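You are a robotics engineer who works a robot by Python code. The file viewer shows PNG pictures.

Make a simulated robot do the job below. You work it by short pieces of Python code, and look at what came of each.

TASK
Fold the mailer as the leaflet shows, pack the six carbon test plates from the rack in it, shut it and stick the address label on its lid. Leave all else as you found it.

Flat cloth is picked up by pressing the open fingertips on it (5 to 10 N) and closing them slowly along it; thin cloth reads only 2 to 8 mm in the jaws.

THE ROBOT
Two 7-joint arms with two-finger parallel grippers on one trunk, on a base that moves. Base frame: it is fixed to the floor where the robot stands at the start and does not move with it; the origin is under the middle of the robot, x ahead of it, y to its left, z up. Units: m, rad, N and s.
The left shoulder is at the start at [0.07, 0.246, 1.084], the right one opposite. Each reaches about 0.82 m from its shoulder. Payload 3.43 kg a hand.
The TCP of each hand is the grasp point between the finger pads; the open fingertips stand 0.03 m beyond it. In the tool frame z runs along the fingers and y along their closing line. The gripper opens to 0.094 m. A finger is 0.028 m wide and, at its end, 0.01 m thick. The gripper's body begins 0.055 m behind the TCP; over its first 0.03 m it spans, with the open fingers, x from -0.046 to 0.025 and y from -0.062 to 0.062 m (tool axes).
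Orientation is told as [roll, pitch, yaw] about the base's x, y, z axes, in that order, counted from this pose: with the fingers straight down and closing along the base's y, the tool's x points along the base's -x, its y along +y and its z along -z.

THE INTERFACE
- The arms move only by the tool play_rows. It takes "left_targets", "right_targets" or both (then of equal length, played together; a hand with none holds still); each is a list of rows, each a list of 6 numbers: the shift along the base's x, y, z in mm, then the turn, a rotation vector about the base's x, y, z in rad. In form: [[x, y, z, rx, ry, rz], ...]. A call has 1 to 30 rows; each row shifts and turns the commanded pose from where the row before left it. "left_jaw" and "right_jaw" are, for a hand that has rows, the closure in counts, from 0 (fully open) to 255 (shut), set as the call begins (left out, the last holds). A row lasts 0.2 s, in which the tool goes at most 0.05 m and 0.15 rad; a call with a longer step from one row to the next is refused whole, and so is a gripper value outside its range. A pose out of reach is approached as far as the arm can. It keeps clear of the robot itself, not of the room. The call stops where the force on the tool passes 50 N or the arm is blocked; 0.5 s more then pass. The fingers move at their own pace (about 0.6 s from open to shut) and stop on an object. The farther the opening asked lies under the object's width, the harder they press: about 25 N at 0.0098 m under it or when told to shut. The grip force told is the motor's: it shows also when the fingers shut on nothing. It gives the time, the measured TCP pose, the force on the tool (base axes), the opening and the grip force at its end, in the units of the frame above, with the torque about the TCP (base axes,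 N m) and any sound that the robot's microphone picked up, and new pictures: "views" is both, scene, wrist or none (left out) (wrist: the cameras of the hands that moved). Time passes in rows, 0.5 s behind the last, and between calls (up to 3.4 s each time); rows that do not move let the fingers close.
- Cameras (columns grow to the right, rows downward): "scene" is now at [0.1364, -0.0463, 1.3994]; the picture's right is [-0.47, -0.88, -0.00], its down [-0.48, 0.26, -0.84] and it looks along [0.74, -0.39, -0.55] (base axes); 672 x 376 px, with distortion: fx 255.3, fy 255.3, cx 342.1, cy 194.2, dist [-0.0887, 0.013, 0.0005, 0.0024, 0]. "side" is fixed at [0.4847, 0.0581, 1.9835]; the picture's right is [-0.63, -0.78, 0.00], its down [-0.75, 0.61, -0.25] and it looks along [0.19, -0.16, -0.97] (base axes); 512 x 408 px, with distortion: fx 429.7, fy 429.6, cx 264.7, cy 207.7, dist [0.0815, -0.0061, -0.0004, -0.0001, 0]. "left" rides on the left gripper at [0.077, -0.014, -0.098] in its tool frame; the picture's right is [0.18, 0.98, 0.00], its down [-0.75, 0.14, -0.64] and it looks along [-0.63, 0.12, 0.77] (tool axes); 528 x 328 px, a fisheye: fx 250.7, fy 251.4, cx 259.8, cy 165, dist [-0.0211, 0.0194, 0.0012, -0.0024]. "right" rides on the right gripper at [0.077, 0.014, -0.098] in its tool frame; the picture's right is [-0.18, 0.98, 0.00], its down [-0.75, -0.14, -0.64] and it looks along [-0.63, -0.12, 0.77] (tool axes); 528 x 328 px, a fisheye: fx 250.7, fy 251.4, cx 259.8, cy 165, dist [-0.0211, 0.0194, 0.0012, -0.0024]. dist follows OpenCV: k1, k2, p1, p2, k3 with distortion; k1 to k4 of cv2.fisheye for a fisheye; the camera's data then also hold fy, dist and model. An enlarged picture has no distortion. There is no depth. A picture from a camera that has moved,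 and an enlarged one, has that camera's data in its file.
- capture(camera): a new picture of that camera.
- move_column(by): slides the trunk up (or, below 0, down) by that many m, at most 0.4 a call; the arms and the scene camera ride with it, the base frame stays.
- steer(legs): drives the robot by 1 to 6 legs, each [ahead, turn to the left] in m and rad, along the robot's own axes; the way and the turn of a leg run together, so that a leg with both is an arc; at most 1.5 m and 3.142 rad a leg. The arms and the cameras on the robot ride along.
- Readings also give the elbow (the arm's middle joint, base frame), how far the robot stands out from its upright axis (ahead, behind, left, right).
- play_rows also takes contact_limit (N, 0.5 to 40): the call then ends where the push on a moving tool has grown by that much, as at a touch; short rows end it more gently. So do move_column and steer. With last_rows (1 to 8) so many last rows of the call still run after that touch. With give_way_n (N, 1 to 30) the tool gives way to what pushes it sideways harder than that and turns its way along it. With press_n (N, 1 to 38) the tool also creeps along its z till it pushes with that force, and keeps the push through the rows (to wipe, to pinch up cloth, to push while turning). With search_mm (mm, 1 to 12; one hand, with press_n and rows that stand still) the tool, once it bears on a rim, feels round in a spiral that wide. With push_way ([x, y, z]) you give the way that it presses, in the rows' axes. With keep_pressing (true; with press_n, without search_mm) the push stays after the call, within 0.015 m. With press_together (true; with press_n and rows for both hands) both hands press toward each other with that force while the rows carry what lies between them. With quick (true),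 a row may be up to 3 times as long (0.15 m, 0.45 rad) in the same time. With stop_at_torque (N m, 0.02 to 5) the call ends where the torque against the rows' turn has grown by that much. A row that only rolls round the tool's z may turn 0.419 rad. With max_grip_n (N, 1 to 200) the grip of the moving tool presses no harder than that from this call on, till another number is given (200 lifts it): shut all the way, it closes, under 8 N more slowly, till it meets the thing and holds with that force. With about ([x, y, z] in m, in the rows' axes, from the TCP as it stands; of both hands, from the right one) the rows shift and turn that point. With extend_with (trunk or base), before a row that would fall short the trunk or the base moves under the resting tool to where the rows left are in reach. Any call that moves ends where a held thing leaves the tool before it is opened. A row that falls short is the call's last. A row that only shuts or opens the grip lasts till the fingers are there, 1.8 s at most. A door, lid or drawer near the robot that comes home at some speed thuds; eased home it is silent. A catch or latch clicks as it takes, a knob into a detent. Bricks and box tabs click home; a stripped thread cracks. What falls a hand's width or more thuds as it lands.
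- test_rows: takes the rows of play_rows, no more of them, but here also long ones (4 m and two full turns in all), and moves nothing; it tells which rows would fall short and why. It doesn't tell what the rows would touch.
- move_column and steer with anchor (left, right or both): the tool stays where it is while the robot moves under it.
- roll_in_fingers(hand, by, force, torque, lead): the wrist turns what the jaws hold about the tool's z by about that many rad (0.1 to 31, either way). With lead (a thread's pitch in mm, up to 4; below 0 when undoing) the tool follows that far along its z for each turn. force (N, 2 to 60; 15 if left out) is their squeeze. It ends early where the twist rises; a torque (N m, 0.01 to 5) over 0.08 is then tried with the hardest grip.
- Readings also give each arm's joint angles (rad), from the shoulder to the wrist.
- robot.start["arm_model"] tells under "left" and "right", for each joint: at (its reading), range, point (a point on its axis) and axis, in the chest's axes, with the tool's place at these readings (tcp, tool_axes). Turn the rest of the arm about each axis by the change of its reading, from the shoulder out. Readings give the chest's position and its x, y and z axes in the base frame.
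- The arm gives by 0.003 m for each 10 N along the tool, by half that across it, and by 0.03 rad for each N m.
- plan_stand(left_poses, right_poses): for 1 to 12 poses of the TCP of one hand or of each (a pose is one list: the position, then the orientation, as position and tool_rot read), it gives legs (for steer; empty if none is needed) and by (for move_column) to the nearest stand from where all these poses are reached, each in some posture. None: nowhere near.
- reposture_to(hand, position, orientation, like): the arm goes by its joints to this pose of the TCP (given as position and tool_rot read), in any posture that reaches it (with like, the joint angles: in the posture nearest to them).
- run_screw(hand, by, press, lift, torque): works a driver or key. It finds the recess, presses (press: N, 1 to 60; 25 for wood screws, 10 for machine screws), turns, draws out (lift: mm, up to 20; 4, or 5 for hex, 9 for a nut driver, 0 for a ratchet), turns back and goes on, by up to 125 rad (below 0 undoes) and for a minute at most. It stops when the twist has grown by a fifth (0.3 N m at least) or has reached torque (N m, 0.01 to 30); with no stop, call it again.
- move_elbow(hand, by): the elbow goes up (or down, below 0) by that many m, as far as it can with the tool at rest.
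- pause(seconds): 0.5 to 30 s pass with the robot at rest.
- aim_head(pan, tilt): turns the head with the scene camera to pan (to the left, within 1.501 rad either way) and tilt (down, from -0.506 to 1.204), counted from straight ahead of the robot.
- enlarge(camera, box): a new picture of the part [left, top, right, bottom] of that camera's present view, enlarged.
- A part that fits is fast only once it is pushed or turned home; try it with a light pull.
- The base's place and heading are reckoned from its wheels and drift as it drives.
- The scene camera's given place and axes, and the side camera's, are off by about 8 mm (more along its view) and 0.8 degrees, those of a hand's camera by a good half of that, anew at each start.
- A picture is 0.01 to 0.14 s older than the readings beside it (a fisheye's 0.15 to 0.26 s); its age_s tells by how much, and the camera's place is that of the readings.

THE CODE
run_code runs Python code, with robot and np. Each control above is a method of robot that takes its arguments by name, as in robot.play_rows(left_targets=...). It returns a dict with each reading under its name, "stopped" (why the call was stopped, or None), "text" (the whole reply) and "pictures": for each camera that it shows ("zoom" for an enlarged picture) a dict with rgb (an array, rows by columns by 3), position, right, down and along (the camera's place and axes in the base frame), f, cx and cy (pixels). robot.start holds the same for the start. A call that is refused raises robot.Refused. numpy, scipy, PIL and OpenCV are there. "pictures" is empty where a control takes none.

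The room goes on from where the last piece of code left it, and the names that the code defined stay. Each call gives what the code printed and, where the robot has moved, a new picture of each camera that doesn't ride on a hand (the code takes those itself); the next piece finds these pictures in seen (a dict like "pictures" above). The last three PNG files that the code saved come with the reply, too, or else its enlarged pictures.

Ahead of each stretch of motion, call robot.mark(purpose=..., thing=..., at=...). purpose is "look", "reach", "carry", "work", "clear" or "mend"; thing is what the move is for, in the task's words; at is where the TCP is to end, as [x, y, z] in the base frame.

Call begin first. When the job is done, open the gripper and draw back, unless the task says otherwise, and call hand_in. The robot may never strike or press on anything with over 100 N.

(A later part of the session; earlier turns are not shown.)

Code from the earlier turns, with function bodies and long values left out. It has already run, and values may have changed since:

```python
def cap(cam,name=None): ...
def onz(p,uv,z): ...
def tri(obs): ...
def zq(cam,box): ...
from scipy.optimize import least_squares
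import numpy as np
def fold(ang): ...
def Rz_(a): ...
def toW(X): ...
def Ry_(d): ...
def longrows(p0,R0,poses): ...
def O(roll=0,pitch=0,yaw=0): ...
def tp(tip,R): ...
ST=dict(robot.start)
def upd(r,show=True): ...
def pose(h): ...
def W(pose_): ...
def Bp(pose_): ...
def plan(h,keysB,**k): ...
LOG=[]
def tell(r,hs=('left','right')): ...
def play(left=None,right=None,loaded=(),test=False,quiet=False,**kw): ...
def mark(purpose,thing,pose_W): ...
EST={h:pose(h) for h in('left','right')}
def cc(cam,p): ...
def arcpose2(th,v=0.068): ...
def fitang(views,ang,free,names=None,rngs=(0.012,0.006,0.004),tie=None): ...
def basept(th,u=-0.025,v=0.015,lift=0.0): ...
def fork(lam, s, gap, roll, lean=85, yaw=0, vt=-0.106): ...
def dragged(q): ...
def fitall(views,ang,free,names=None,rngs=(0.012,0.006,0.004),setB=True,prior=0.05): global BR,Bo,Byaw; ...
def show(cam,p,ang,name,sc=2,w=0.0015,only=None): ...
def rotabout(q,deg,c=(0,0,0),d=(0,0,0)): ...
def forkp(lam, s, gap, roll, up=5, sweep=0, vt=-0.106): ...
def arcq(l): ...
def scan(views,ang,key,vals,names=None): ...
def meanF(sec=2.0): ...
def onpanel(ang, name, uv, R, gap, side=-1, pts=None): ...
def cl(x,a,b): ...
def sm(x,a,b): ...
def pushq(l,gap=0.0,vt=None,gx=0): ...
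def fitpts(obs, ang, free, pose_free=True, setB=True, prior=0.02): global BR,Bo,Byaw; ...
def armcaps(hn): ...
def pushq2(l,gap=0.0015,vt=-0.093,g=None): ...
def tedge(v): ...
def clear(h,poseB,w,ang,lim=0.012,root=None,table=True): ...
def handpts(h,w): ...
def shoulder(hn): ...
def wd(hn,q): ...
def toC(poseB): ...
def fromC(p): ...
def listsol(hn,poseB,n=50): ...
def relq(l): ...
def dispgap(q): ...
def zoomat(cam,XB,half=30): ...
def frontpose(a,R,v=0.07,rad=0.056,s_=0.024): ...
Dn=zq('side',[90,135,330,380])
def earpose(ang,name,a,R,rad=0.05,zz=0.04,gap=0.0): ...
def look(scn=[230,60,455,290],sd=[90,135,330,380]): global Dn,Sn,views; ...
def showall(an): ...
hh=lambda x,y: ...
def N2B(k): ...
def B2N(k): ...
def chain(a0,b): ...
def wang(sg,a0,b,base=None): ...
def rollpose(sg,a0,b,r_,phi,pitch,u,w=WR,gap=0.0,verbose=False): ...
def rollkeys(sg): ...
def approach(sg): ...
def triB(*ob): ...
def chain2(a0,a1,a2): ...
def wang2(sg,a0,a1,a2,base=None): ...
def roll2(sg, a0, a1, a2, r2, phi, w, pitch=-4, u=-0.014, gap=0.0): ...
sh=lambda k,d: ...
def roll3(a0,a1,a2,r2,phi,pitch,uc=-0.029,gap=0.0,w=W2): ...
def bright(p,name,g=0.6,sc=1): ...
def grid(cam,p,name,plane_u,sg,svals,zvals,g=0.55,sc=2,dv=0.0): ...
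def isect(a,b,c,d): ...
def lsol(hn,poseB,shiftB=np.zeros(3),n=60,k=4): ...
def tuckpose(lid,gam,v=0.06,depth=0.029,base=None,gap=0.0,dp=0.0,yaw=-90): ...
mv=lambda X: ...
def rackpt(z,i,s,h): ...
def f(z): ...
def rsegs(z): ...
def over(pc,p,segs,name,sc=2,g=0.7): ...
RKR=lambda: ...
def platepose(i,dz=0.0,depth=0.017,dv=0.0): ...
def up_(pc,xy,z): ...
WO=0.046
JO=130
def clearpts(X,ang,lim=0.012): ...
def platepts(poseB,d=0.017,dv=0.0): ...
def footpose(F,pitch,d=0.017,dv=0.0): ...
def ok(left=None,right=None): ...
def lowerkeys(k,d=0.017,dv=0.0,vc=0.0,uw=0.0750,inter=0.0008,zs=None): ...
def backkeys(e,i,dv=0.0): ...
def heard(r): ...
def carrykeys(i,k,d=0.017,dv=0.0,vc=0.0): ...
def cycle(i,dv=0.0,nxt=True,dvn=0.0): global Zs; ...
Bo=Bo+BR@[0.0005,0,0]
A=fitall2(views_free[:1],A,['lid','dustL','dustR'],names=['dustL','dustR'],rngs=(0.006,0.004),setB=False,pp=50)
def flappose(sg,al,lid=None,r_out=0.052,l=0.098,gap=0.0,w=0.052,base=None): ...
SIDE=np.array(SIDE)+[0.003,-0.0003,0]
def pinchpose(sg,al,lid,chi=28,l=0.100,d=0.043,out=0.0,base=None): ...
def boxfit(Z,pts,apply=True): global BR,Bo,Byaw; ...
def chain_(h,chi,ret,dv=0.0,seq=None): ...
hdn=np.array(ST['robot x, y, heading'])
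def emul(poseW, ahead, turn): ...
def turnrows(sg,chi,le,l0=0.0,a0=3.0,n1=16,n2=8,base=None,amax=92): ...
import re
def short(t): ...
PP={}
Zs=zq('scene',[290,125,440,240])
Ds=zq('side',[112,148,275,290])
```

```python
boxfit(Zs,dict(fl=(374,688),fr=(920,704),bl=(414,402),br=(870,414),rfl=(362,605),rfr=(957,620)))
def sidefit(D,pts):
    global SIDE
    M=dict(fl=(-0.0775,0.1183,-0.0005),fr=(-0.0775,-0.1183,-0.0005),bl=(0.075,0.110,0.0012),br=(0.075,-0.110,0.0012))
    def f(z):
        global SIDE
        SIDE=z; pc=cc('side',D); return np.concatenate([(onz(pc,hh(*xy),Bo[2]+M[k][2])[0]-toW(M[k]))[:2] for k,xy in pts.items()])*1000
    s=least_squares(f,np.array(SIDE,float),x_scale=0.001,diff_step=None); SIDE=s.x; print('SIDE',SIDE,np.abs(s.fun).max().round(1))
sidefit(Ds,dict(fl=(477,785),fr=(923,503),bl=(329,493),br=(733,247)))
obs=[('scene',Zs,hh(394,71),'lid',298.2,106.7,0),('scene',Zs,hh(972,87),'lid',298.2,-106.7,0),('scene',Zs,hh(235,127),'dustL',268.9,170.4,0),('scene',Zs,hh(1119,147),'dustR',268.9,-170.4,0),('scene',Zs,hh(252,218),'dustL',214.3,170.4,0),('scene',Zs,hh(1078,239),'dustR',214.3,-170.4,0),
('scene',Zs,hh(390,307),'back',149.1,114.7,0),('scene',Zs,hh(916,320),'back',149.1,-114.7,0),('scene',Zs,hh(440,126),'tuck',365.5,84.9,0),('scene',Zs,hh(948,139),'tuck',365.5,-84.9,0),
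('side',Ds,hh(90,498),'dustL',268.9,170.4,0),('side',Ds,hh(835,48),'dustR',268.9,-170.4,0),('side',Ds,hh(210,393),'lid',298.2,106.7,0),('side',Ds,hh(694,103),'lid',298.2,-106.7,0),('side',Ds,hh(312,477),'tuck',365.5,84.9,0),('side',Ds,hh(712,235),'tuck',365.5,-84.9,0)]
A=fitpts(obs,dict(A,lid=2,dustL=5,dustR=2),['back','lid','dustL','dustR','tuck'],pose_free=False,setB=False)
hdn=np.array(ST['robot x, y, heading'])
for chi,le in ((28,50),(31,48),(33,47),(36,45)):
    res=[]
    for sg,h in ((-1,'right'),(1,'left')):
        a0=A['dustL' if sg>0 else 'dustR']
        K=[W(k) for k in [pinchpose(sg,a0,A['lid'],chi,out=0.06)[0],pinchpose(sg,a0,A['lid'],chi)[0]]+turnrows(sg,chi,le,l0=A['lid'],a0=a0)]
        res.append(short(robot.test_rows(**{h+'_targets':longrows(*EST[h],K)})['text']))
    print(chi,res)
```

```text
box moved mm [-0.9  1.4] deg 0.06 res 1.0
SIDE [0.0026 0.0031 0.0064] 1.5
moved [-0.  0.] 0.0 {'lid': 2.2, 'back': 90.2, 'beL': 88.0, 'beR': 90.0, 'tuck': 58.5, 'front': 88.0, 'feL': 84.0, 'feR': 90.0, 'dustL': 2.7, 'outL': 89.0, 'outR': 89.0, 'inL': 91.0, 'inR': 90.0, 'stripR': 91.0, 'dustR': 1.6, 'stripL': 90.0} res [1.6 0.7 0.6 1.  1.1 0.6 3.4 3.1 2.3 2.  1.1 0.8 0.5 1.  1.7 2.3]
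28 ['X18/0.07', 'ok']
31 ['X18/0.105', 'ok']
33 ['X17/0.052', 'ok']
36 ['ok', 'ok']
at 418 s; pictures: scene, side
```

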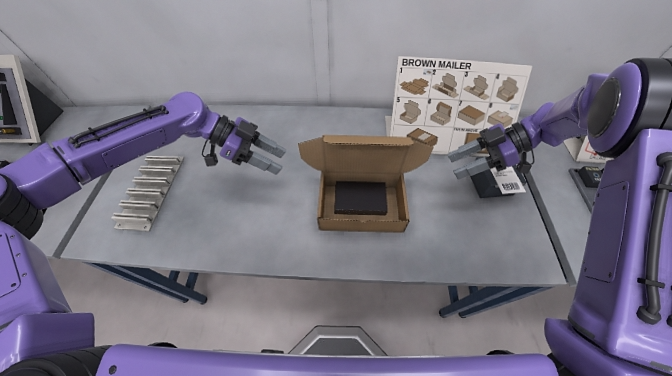

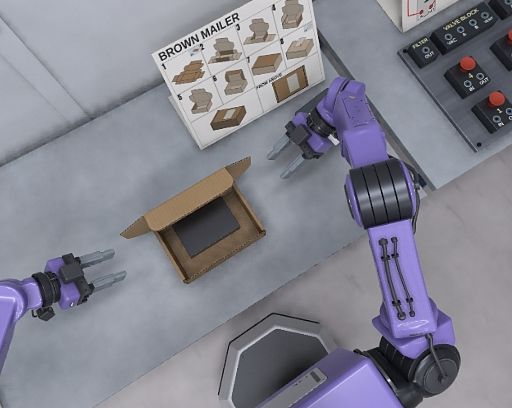

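```python
CH={'left':33,'right':36}; PP={}
for sg,h in ((1,'left'),(-1,'right')):
    a0=A['dustL' if sg>0 else 'dustR']; g=pinchpose(sg,a0,A['lid'],CH[h])[0]; pre=pinchpose(sg,a0,A['lid'],CH[h],out=0.055)[0]
    PP[h]=plan(h,[(pre[0]+[-0.028,sg*0.016,0.004],Ry_(0)@O(-sg*41,0,-sg*90)),pre,pinchpose(sg,a0,A['lid'],CH[h],out=0.025)[0],g],n=8)
    print(h,[clear(h,Bp(q),WO,A,lim=0.016) for q in PP[h]])
    q,a=pinchpose(sg,92,46,CH[h]); print(clear(h,q,0.0066,a,lim=0.03))
if ok(PP['left'],PP['right']):
    mark('reach','dust flaps of the mailer',PP['left'][-1])
    r=play(left=PP['left'],right=PP['right'])
    for h,nm in (('left','s1.png'),('right','s2.png')):
        p=cap(h); show(h,p,A,nm)
```

```text
left [{}, {}, {}, {}, {}, {}, {}, {}]
{'f+:lid': 30.0, 'f+:tuck': 22.8, 'f+:feL': 25.8, 'f+:outL': 22.7, 'f+:stripL': 22.6, 'f+:inL': 22.6, 'f+:dustL': 1.8, 'f-:lid': 29.3, 'f-:tuck': 17.9, 'f-:outL': 29.0, 'f-:stripL': 25.1, 'f-:inL': 25.1, 'f-:dustL': 1.8, 'body:tuck': 5.6, 'cam:table': 28.5}
right [{}, {}, {}, {}, {}, {}, {}, {}]
{'f+:front': 29.8, 'f+:lid': 29.7, 'f+:tuck': 21.9, 'f+:feR': 29.2, 'f+:outR': 28.9, 'f+:stripR': 25.1, 'f+:inR': 25.1, 'f+:dustR': 1.8, 'f-:front': 29.3, 'f-:tuck': 26.3, 'f-:feR': 25.8, 'f-:outR': 22.5, 'f-:stripR': 22.5, 'f-:inR': 22.6, 'f-:dustR': 1.8, 'body:tuck': 7.5, 'cam:table': 21.5}
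left err mm [ 1.4 -1.6  2.1] [ 0.02 -0.02 -0.21]
right err mm [-1.9 -0.2  1.8] [ 0.01 -0.21  0.1 ]
t 419.9 stopped: None
left tip [ 71.2 148.  174.7] rpy [  2.9 -33.1 -89.1] F [-1.   0.2  0.1] T [ 0.01  0.04 -0.01] w 0.0462 g 0.0 q [ 1.87  0.62  1.07  1.44 -0.49 -1.07 -0.78] el [-0.21  0.46  0.44]
right tip [  68.9 -149.9  174.5] rpy [ -3.2 -36.   90.4] F [-0.5  1.1 -0.4] T [ 0.02  0.01 -0.01] w 0.0458 g 0.1 q [ 2.21 -0.14 -0.45  1.43 -2.44  1.53  0.34] el [-0.19 -0.15  0.53]
  > left joints allow a turn about the tool's z of: [2.618, -4.538]
  > right joints allow a turn about the tool's z of: [1.92, -3.665]
at 420 s; pictures: scene, side, s1.png, s2.png
```

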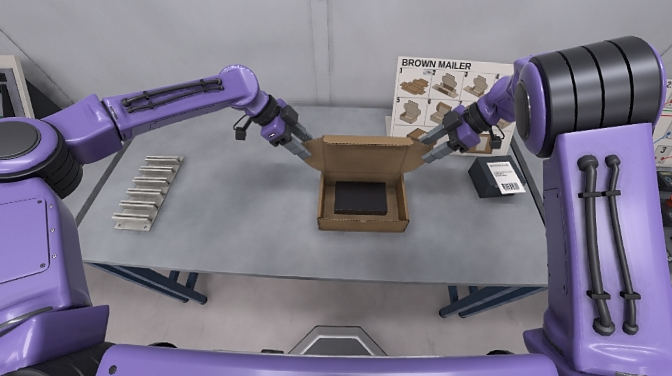

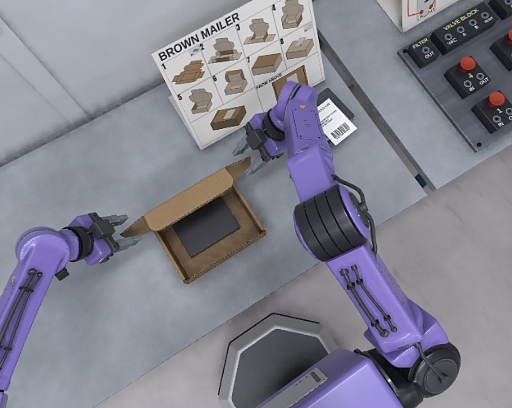

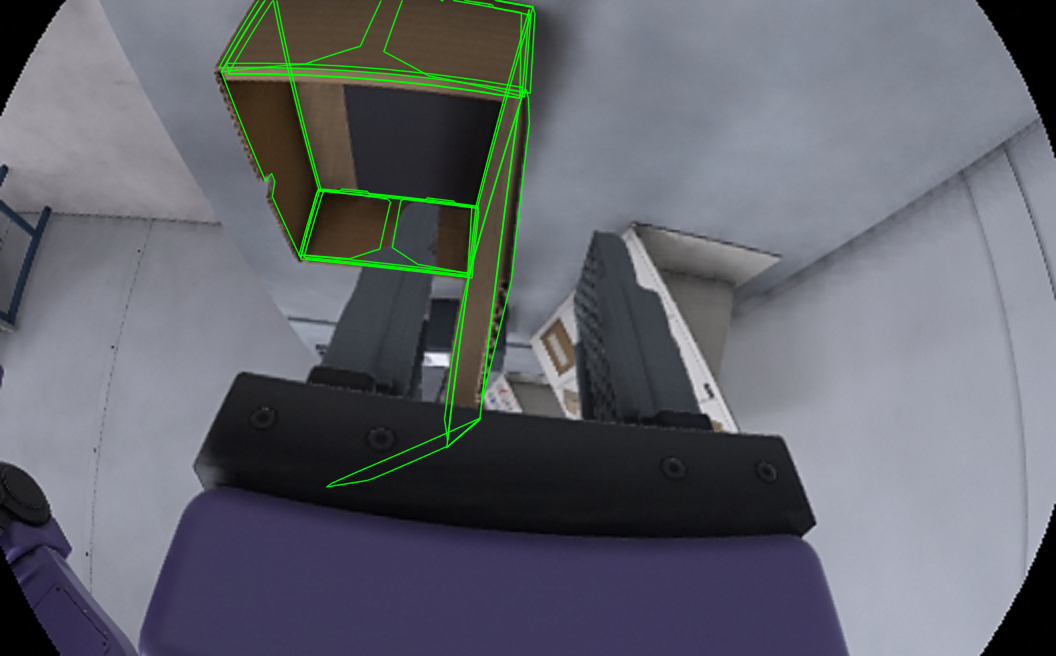

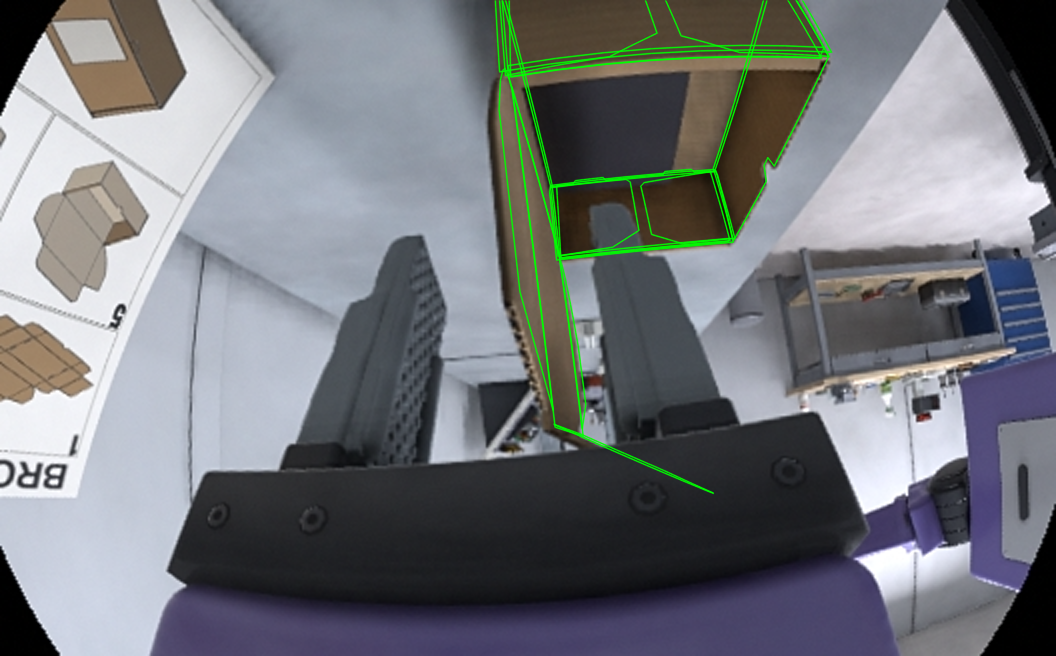

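```python
def carried(h,G0,a0,a1):
    nm='dustL' if h=='left' else 'dustR'; R0_,t0=fold(a0)[1][nm]; R1,t1=fold(a1)[1][nm]; D=R1@R0_.T
    return (D@(G0[0]-t0)+t1,D@G0[1])
def turnset(amax=92,le=46,lm=3.0,n1=16,n2=8,pw=2,sv_=0.0):
    out={}
    w=np.ones(n1); w[0]=0.5; s1=np.cumsum(w)/w.sum(); w=np.ones(n2); w[-1]=0.5; s2=np.cumsum(w)/w.sum()
    for h in ('left','right'):
        nm='dustL' if h=='left' else 'dustR'; G0=Bp(pose(h)); dE=EST[h][0]-pose(h)[0]; K=[]
        for x in s1: K.append(carried(h,G0,A,dict(A,**{nm:A[nm]+(amax-A[nm])*x,'lid':A['lid']+(lm-A['lid'])*x**pw})))
        for x in s2: K.append(carried(h,G0,A,dict(A,**{nm:amax,'lid':lm+(le-lm)*x})))
        out[h]=[(W(k)[0]+dE*max(0,1-j/4),W(k)[1]) for j,k in enumerate(K)]
    return out
def tst(S_): return [short(robot.test_rows(**{h+'_targets':longrows(*EST[h],S_[h])})['text']) for h in ('right','left')]
for amax in (92,90,88,94):
    print(amax,[(lm,n1,tst(turnset(amax,46,lm,n1))) for lm,n1 in ((3,16),(3,18),(7,17))])
```

```text
92 [(3, 16, ['X15/0.087', 'ok']), (3, 18, ['X17/0.087', 'ok']), (7, 17, ['X15/0.087', 'ok'])]
90 [(3, 16, ['X15/0.087', 'ok']), (3, 18, ['X17/0.052', 'ok']), (7, 17, ['ok', 'ok'])]
88 [(3, 16, ['ok', 'ok']), (3, 18, ['ok', 'ok']), (7, 17, ['ok', 'ok'])]
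94 [(3, 16, ['ok', 'ok']), (3, 18, ['ok', 'ok']), (7, 17, ['X15/0.105', 'ok'])]
at 420 s; pictures: scene, side
```

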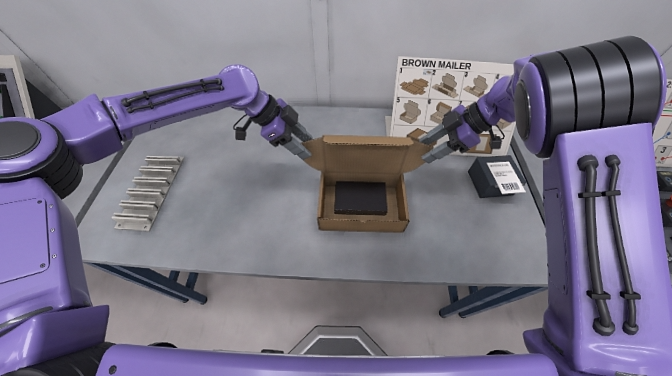

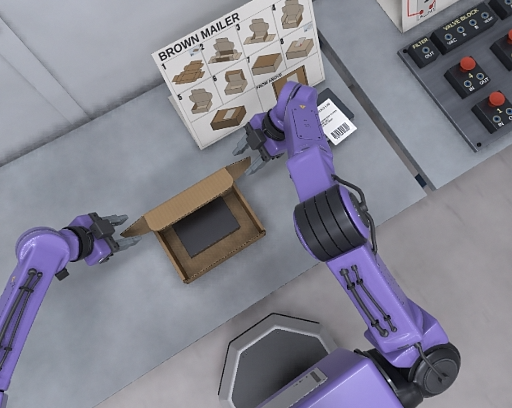

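```python
robot.mark(purpose='work',thing='dust flaps of the mailer',at=[round(float(v),4) for v in W(pinchpose(1,93,3,33)[0])[0]])
r=play(left=[EST['left']],right=[EST['right']],left_jaw=255,right_jaw=255,loaded=('left','right'))
S_=None
if max(r['left_width'],r['right_width'])<0.009 and min(r['left_width'],r['right_width'])>0.004:
    for amax,lm,n1 in [(94,3,16),(94,3,18),(93,3,16),(93,3,17),(94,4,17),(95,3,17),(92,3,17),(91,3,17),(90,5,17)]:
        c_=turnset(amax,46,lm,n1)
        if tst(c_)==['ok','ok']: S_=c_; print('chosen',amax,lm,n1); break
if S_:
    A0g=dict(A)
    r=play(left=S_['left'][:n1],right=S_['right'][:n1],loaded=('left','right'))
    an=dict(A,dustL=amax,dustR=amax,lid=lm)
    look([235,40,480,280],[85,90,325,330]); showall(an)
    p=cap('right'); show('right',p,an,'s3.png')
```

```text
t 420.7 stopped: None
left tip [ 70.9 148.4 174.5] rpy [  2.9 -33.1 -89.2] F [-1.7  1.   0.4] T [-0.03 -0.   -0.11] w 0.0024 g 24.8 q [ 1.87  0.62  1.07  1.44 -0.49 -1.07 -0.78] el [-0.21  0.46  0.44]
right tip [  68.4 -149.8  174.5] rpy [ -3.  -36.2  90.1] F [ 2.7 -0.7  1.4] T [ 0.02  0.12 -0.06] w 0.0021 g 25.5 q [ 2.21 -0.14 -0.45  1.43 -2.44  1.53  0.34] el [-0.19 -0.15  0.53]
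  > left joints allow a turn about the tool's z of: [2.618, -4.538]
  > right joints allow a turn about the tool's z of: [1.92, -3.665]
at 421 s; pictures: scene, side
```

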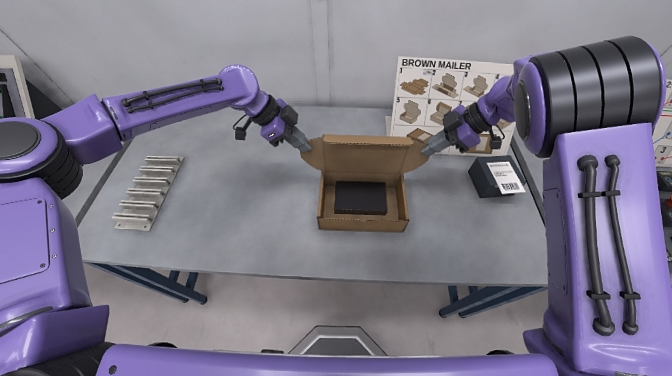

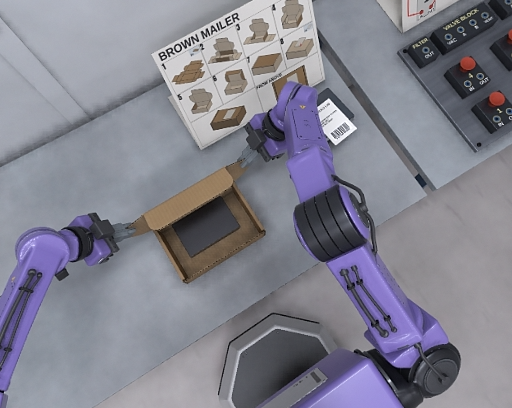

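```python
S_=None
for amax,lm,n1 in [(94,3,16),(94,3,18),(93,3,16),(93,3,17),(94,4,17),(95,3,17),(92,3,17),(91,3,17),(90,5,17)]:
    c_=turnset(amax,46,lm,n1)
    if tst(c_)==['ok','ok']: S_=c_; print('chosen',amax,lm,n1); break
if S_:
    A0g=dict(A); G0g={h:Bp(pose(h)) for h in ('left','right')}
    mark('work','dust flaps of the mailer',S_['left'][n1-1])
    r=play(left=S_['left'][:n1],right=S_['right'][:n1],loaded=('left','right'))
    an=dict(A,dustL=amax,dustR=amax,lid=lm)
    look([235,40,480,280],[85,90,325,330]); showall(an)
    p=cap('right'); show('right',p,an,'s3.png')
```

```text
chosen 94 3 16
t 426.7 stopped: None
left tip [ 29.9 105.7 173.7] rpy [ -0.1 -36.2   3.8] F [-0.4  2.1  2.8] T [0.09 0.32 0.05] w 0.0024 g 25.1 q [ 2.54 -0.15  0.55  1.92 -1.35 -0.58  2.02] el [-0.27  0.25  0.6 ]
right tip [  26.9 -104.2  172.2] rpy [  0.  -39.   -1.5] F [-0.1 -0.5  0.4] T [ 0.01 -0.06  0.08] w 0.0021 g 24.7 q [ 2.67 -0.07  0.22  2.18  0.76  0.31 -0.72] el [-0.29 -0.16  0.62]
  > left joints allow a turn about the tool's z of: [5.061, -0.873]
  > right joints allow a turn about the tool's z of: [5.934, -1.571]
at 427 s; pictures: scene, side, s1.png, s2.png, s3.png
```

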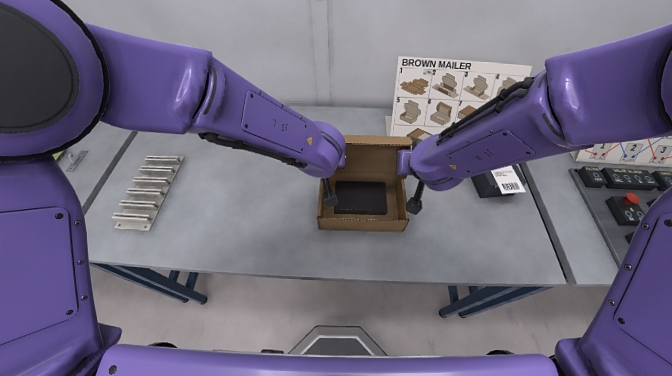

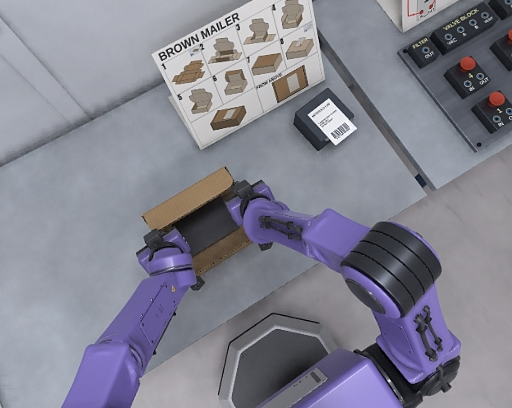

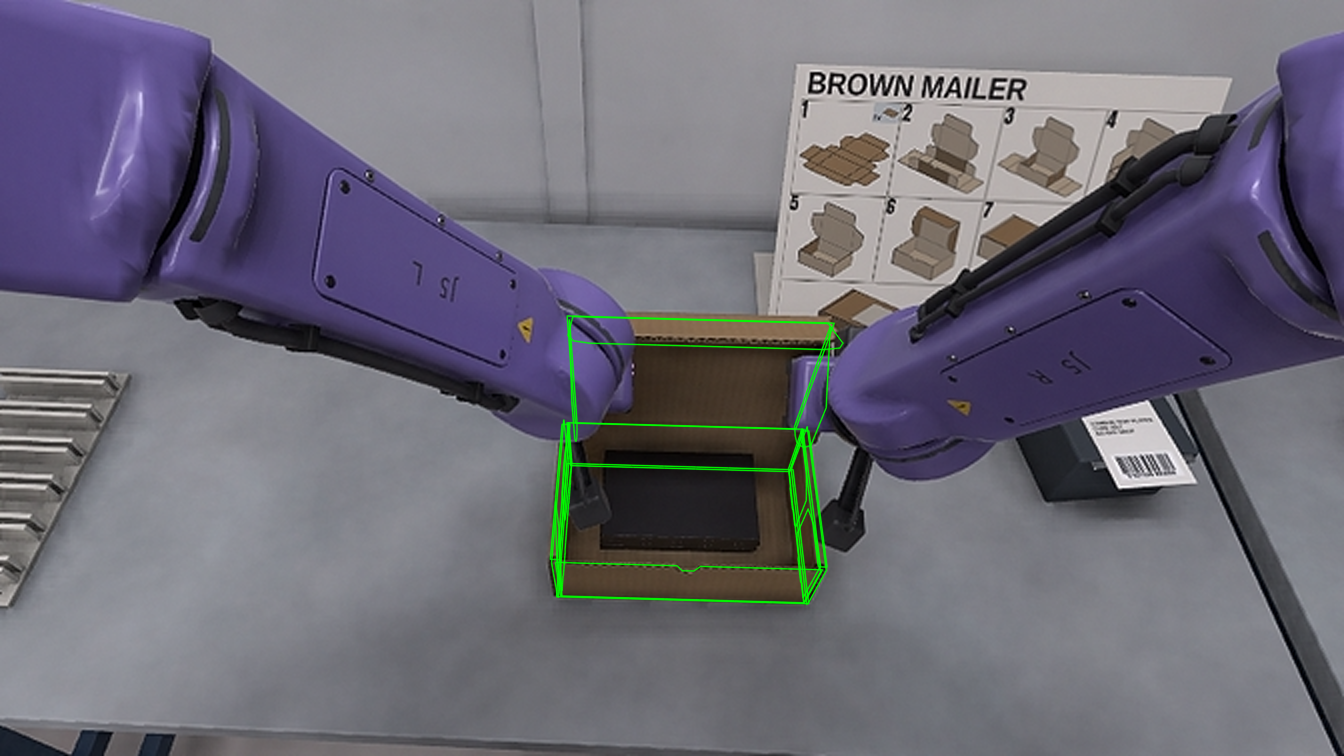

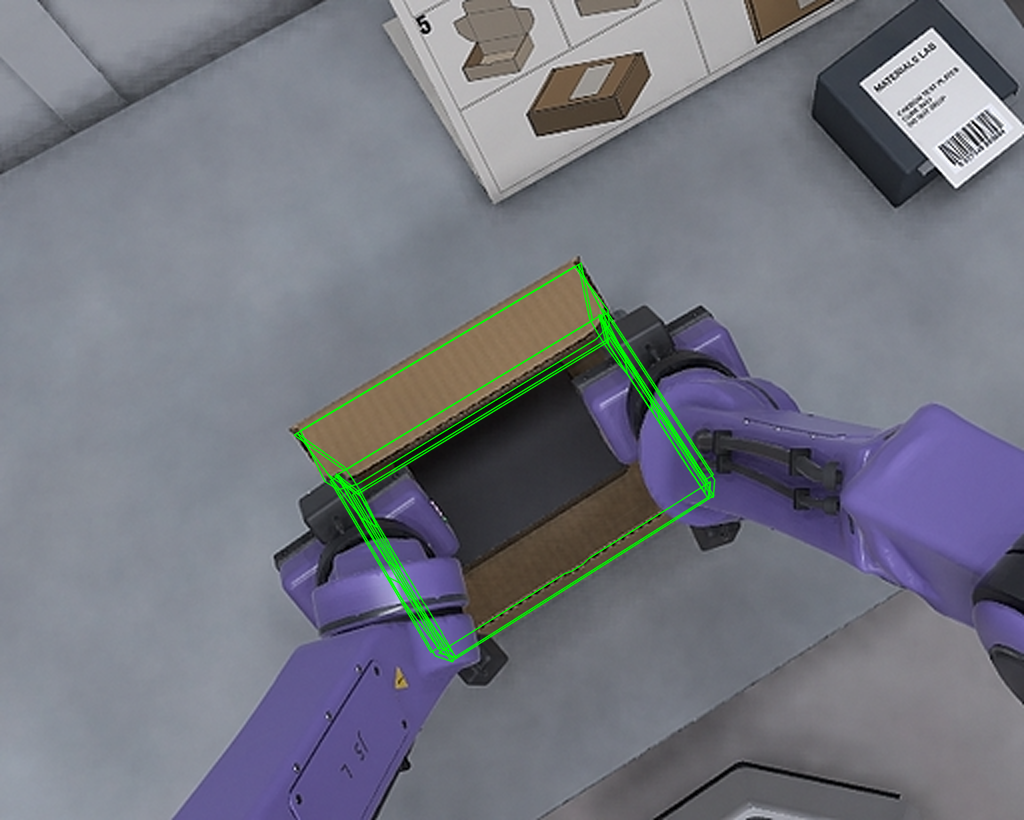

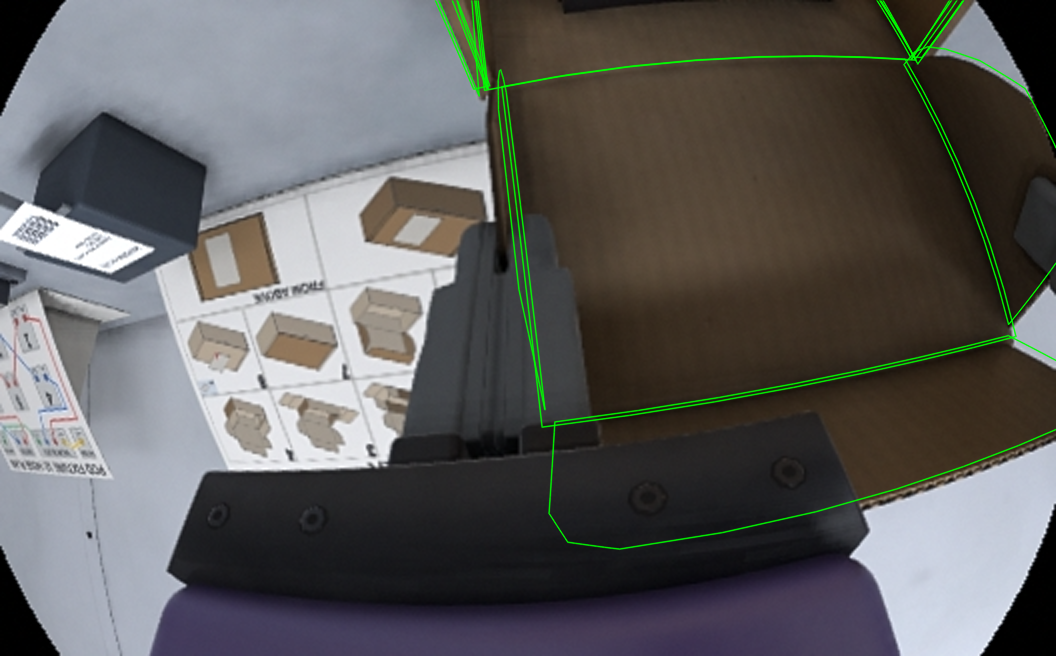

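```python
Zlab_s=zq('scene',[455,148,545,210]); Zlab_d=zq('side',[288,82,364,156])
PL=S_['left'][n1:]; PR=S_['right'][n1:]
if ok(PL,PR):
    mark('work','lid of the mailer',PL[-1])
    r=play(left=PL,right=PR,loaded=('left','right'))
    an=dict(A,dustL=amax,dustR=amax,lid=46)
    look([235,40,480,280],[85,90,325,330]); show('side',Dn,an,'s1.png')
    p=cap('right'); show('right',p,an,'s2.png'); p=cap('left'); show('left',p,an,'s3.png')
```

```text
t 428.7 stopped: None
left tip [-26.8 104.1 117.3] rpy [-14.1 -79.4  16.2] F [1.7 1.2 4.4] T [ 0.1  -0.35  0.01] w 0.0024 g 25.2 q [ 1.45  0.31  0.94  2.08 -2.44 -2.27  3.01] el [-0.17  0.38  0.33]
right tip [ -28.7 -105.2  115.2] rpy [ 10.8 -82.7 -12. ] F [ 0.2 -1.9  1.3] T [-0.01 -0.12 -0.15] w 0.0021 g 25.6 q [ 2.02 -0.31  0.18  2.27 -0.34  2.11 -0.62] el [-0.19 -0.09  0.47]
  > left joints allow a turn about the tool's z of: [3.142, -0.349]
  > right joints allow a turn about the tool's z of: [4.712, -0.175]
at 429 s; pictures: scene, side, s1.png, s2.png, s3.png
```

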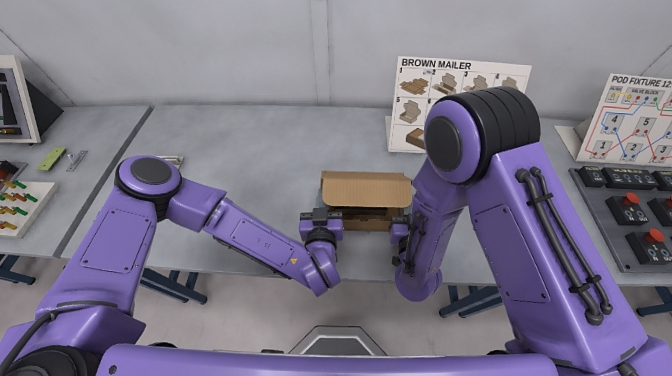

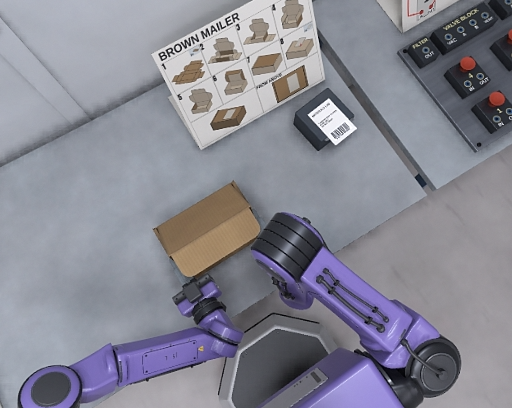

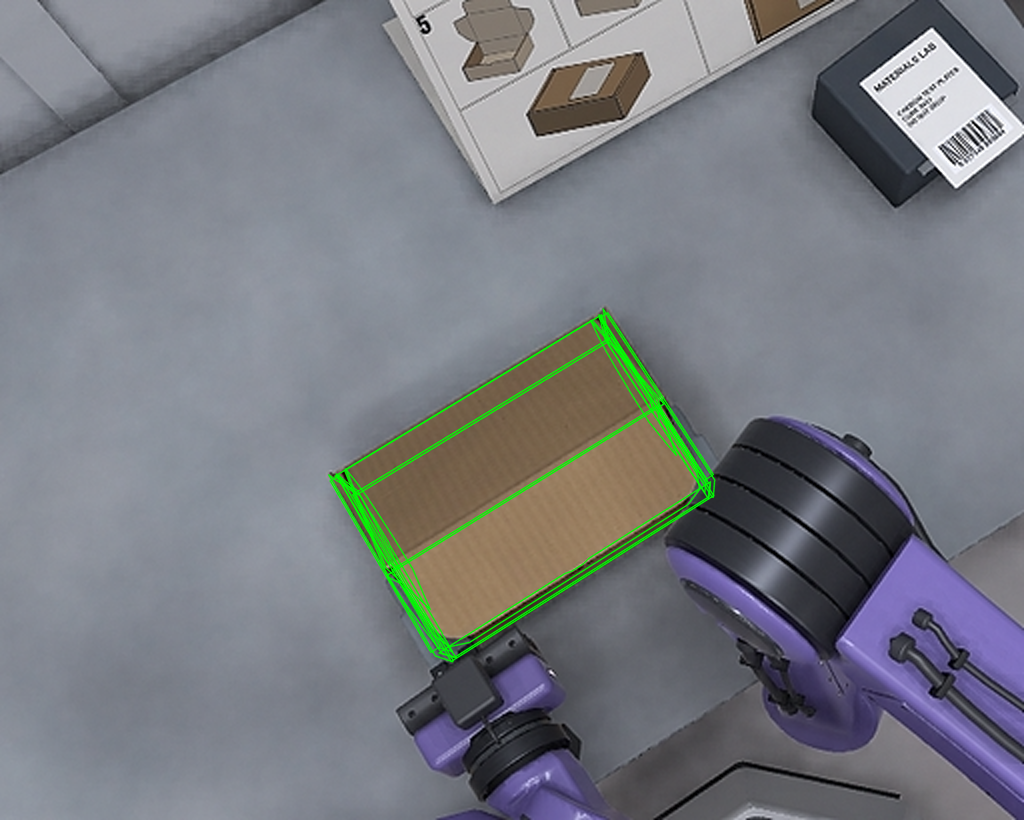

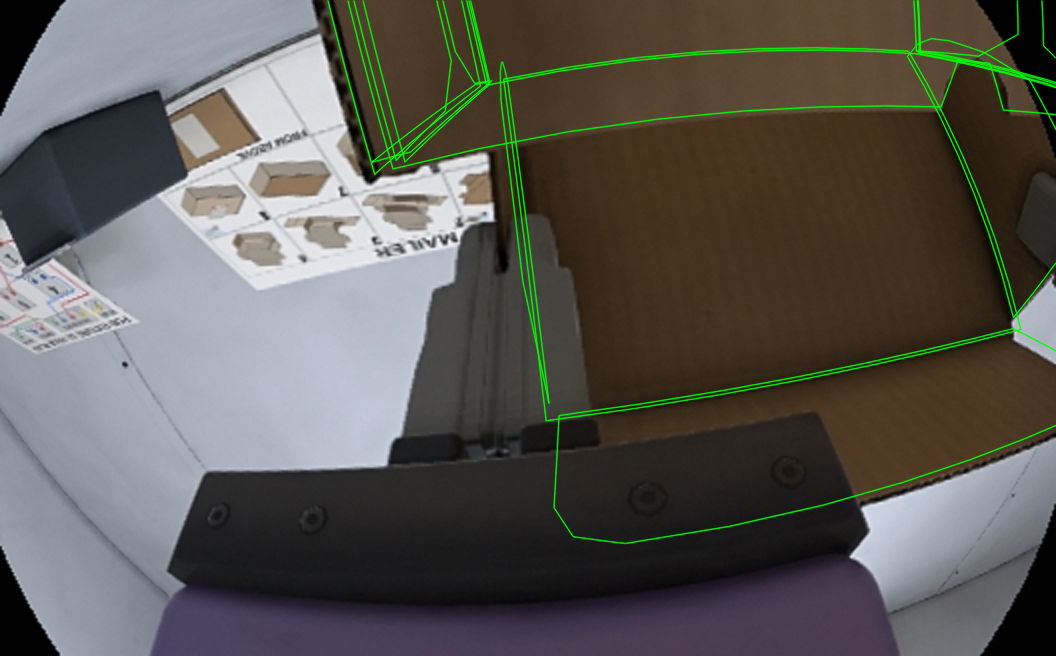

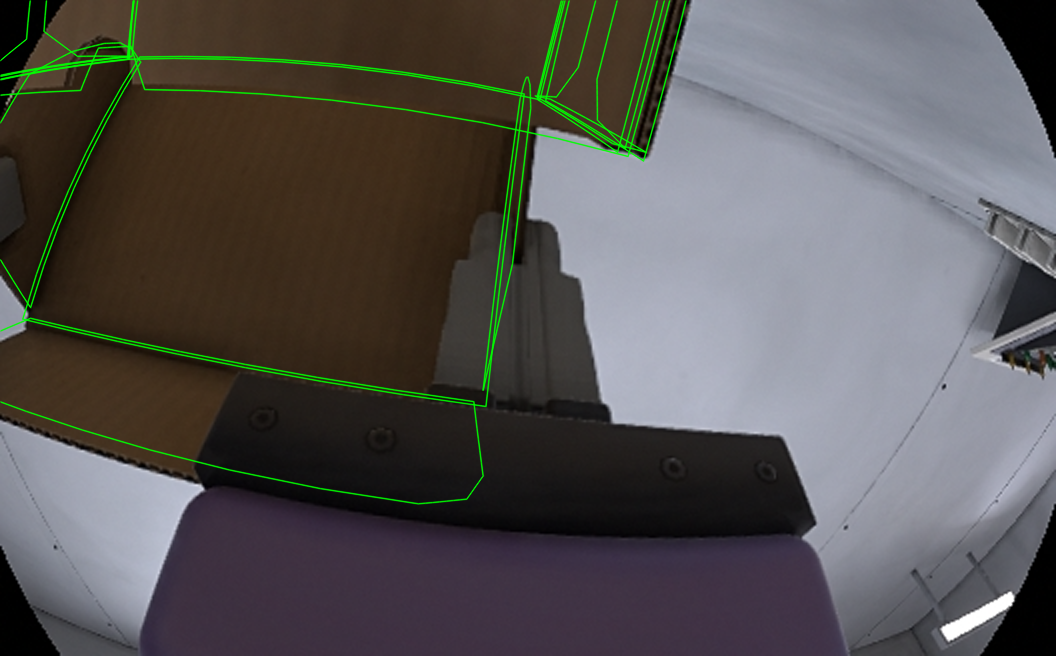

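```python
import inspect
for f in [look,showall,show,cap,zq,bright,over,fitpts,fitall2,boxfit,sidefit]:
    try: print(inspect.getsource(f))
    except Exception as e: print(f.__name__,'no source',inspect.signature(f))
for h in ('left','right'):
    print(h,Bp(pose(h))[0].round(4),(Bp(pose(h))[1]).round(3))
look([235,40,480,280],[85,90,325,330])
Anow=dict(A,dustL=94,dustR=94,lid=44)
showall(Anow)
```

```text
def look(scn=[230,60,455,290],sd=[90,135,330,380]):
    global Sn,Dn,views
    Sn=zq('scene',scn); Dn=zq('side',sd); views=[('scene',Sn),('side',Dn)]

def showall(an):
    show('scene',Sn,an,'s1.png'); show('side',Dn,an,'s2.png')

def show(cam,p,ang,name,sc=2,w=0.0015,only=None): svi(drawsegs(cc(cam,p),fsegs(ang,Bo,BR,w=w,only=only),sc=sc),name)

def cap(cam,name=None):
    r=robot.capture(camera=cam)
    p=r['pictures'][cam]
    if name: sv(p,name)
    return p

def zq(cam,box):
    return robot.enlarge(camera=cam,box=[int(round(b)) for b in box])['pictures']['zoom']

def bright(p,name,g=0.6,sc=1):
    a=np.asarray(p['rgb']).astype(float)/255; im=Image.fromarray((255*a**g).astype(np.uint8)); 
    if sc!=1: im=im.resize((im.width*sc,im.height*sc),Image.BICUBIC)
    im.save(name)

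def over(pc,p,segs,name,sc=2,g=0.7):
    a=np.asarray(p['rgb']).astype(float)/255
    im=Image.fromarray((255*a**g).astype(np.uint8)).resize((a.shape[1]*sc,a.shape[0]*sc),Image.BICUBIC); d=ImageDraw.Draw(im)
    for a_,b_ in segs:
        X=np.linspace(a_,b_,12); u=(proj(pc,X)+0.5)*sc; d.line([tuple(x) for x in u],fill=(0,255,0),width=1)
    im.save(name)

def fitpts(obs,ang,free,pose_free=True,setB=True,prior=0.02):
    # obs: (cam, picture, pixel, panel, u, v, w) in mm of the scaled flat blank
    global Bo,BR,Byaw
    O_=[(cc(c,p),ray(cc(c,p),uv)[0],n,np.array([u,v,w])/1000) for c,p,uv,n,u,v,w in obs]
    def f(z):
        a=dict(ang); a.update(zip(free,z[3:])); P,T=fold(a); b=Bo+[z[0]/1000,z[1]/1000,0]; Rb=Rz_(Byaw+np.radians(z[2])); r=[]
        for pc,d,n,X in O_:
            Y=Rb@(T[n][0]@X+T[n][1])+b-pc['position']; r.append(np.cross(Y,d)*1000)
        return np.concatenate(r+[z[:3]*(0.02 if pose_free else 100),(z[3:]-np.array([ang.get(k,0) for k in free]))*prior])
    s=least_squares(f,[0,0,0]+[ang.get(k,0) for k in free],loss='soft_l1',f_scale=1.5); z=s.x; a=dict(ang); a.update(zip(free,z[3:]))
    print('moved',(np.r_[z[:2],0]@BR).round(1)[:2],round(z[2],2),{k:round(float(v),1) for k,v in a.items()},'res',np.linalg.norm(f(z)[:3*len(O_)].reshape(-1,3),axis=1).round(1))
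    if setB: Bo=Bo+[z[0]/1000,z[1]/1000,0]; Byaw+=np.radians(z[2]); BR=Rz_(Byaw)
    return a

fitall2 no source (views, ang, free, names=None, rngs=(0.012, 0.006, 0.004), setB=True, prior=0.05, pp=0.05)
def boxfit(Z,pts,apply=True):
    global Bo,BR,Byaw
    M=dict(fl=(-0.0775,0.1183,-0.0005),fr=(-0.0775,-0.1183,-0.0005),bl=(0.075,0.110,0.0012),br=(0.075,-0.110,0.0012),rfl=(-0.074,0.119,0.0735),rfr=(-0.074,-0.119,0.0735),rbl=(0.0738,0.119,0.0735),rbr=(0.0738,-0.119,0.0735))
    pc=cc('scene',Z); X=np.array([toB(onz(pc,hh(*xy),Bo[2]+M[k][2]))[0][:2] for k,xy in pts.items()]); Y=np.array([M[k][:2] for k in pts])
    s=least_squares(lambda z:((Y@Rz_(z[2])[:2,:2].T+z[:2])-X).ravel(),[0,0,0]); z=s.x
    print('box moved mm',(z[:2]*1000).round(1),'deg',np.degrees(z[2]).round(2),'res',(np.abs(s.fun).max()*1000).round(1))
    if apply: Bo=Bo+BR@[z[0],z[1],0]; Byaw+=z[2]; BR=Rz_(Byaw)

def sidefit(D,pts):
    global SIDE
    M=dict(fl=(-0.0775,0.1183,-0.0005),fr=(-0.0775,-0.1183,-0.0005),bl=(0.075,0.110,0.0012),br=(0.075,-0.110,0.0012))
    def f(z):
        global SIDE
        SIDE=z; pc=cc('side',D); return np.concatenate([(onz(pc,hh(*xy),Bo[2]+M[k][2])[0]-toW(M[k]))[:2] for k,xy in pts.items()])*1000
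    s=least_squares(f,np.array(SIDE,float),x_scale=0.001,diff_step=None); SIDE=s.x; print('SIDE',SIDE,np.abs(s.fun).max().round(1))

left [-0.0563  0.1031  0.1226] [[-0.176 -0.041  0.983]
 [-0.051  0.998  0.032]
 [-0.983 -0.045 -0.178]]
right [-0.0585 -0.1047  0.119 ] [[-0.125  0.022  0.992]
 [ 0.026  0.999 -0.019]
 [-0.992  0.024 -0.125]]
at 429 s; pictures: s1.png, s2.png
```

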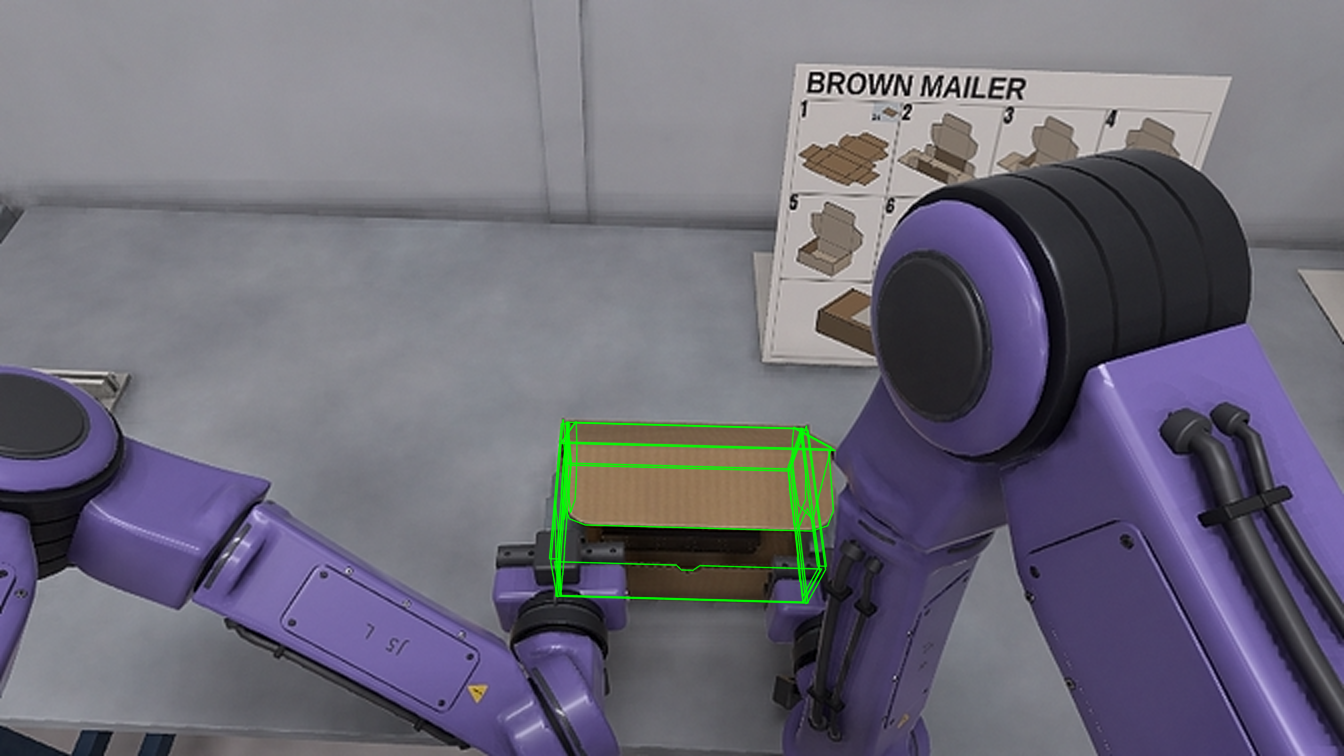

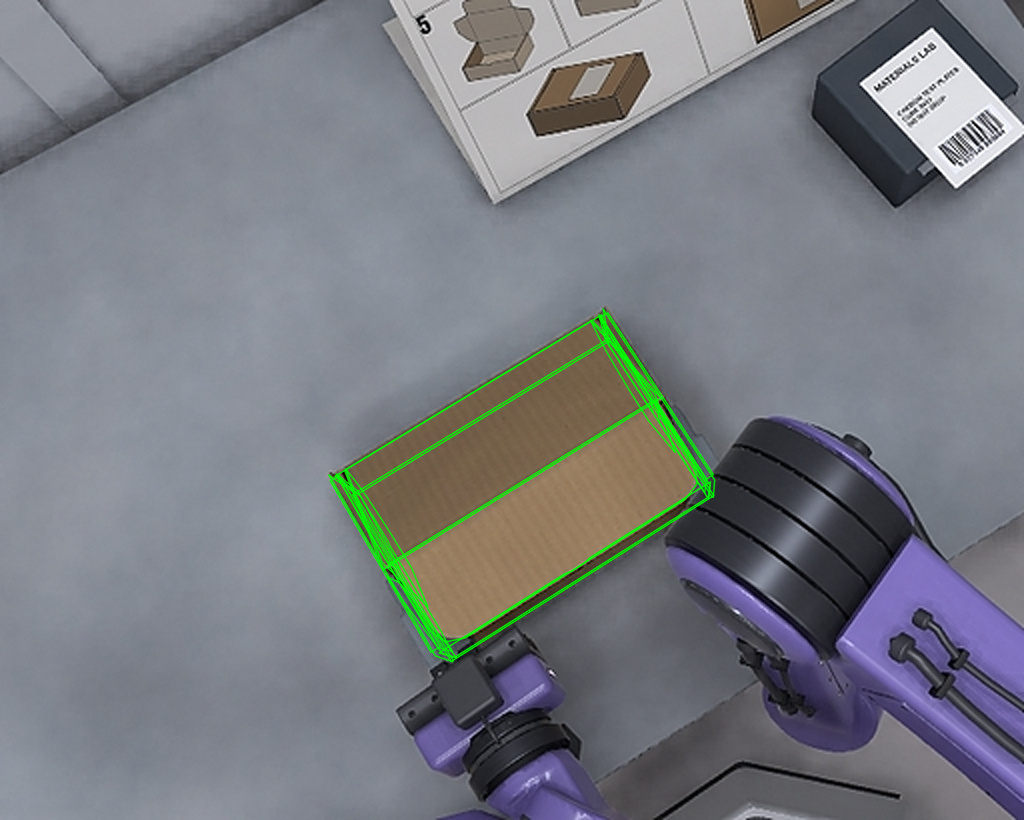

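```python
bright(Zlab_s,'l1.png',0.8,2); bright(Zlab_d,'l2.png',0.8,2)
print(Zlab_s['rgb'].shape,Zlab_d['rgb'].shape, Zlab_s['position'],Zlab_s['f'],Zlab_d['f'])
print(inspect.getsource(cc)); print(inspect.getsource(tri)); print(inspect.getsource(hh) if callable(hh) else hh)
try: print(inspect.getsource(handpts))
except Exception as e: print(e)
for k,X in handpts('right',0.03).items(): print(k,X.min(0).round(3),X.max(0).round(3))
```

```text
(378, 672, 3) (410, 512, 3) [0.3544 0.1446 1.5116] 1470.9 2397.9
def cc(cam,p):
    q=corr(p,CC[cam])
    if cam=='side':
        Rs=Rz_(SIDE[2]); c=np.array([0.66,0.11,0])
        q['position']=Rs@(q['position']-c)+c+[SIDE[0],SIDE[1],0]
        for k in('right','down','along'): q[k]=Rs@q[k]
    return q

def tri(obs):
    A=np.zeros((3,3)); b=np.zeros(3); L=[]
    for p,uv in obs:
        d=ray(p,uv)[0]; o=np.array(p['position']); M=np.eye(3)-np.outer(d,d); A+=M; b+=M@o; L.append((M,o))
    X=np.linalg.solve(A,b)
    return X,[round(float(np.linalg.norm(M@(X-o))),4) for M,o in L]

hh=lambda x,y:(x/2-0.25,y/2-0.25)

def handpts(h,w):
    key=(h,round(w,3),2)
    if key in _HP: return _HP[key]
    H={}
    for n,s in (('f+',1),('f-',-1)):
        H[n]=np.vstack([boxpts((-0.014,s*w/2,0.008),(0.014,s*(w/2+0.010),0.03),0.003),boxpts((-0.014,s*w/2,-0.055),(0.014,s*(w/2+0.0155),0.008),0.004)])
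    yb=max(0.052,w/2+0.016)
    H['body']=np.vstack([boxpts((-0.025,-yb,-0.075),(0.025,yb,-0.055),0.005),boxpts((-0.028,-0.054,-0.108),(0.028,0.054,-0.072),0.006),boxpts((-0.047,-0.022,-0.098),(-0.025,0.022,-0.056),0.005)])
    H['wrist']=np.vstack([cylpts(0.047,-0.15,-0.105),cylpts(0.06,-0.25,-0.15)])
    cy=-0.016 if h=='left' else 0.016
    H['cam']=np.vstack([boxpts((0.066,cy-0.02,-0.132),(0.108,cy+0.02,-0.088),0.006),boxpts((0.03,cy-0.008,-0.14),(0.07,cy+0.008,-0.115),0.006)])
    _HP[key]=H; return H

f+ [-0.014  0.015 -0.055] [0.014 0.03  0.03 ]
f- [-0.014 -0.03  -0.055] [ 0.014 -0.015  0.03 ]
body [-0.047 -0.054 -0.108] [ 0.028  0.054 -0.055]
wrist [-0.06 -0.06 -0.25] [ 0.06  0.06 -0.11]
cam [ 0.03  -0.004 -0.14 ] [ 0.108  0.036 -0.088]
at 429 s; pictures: l1.png, l2.png
```

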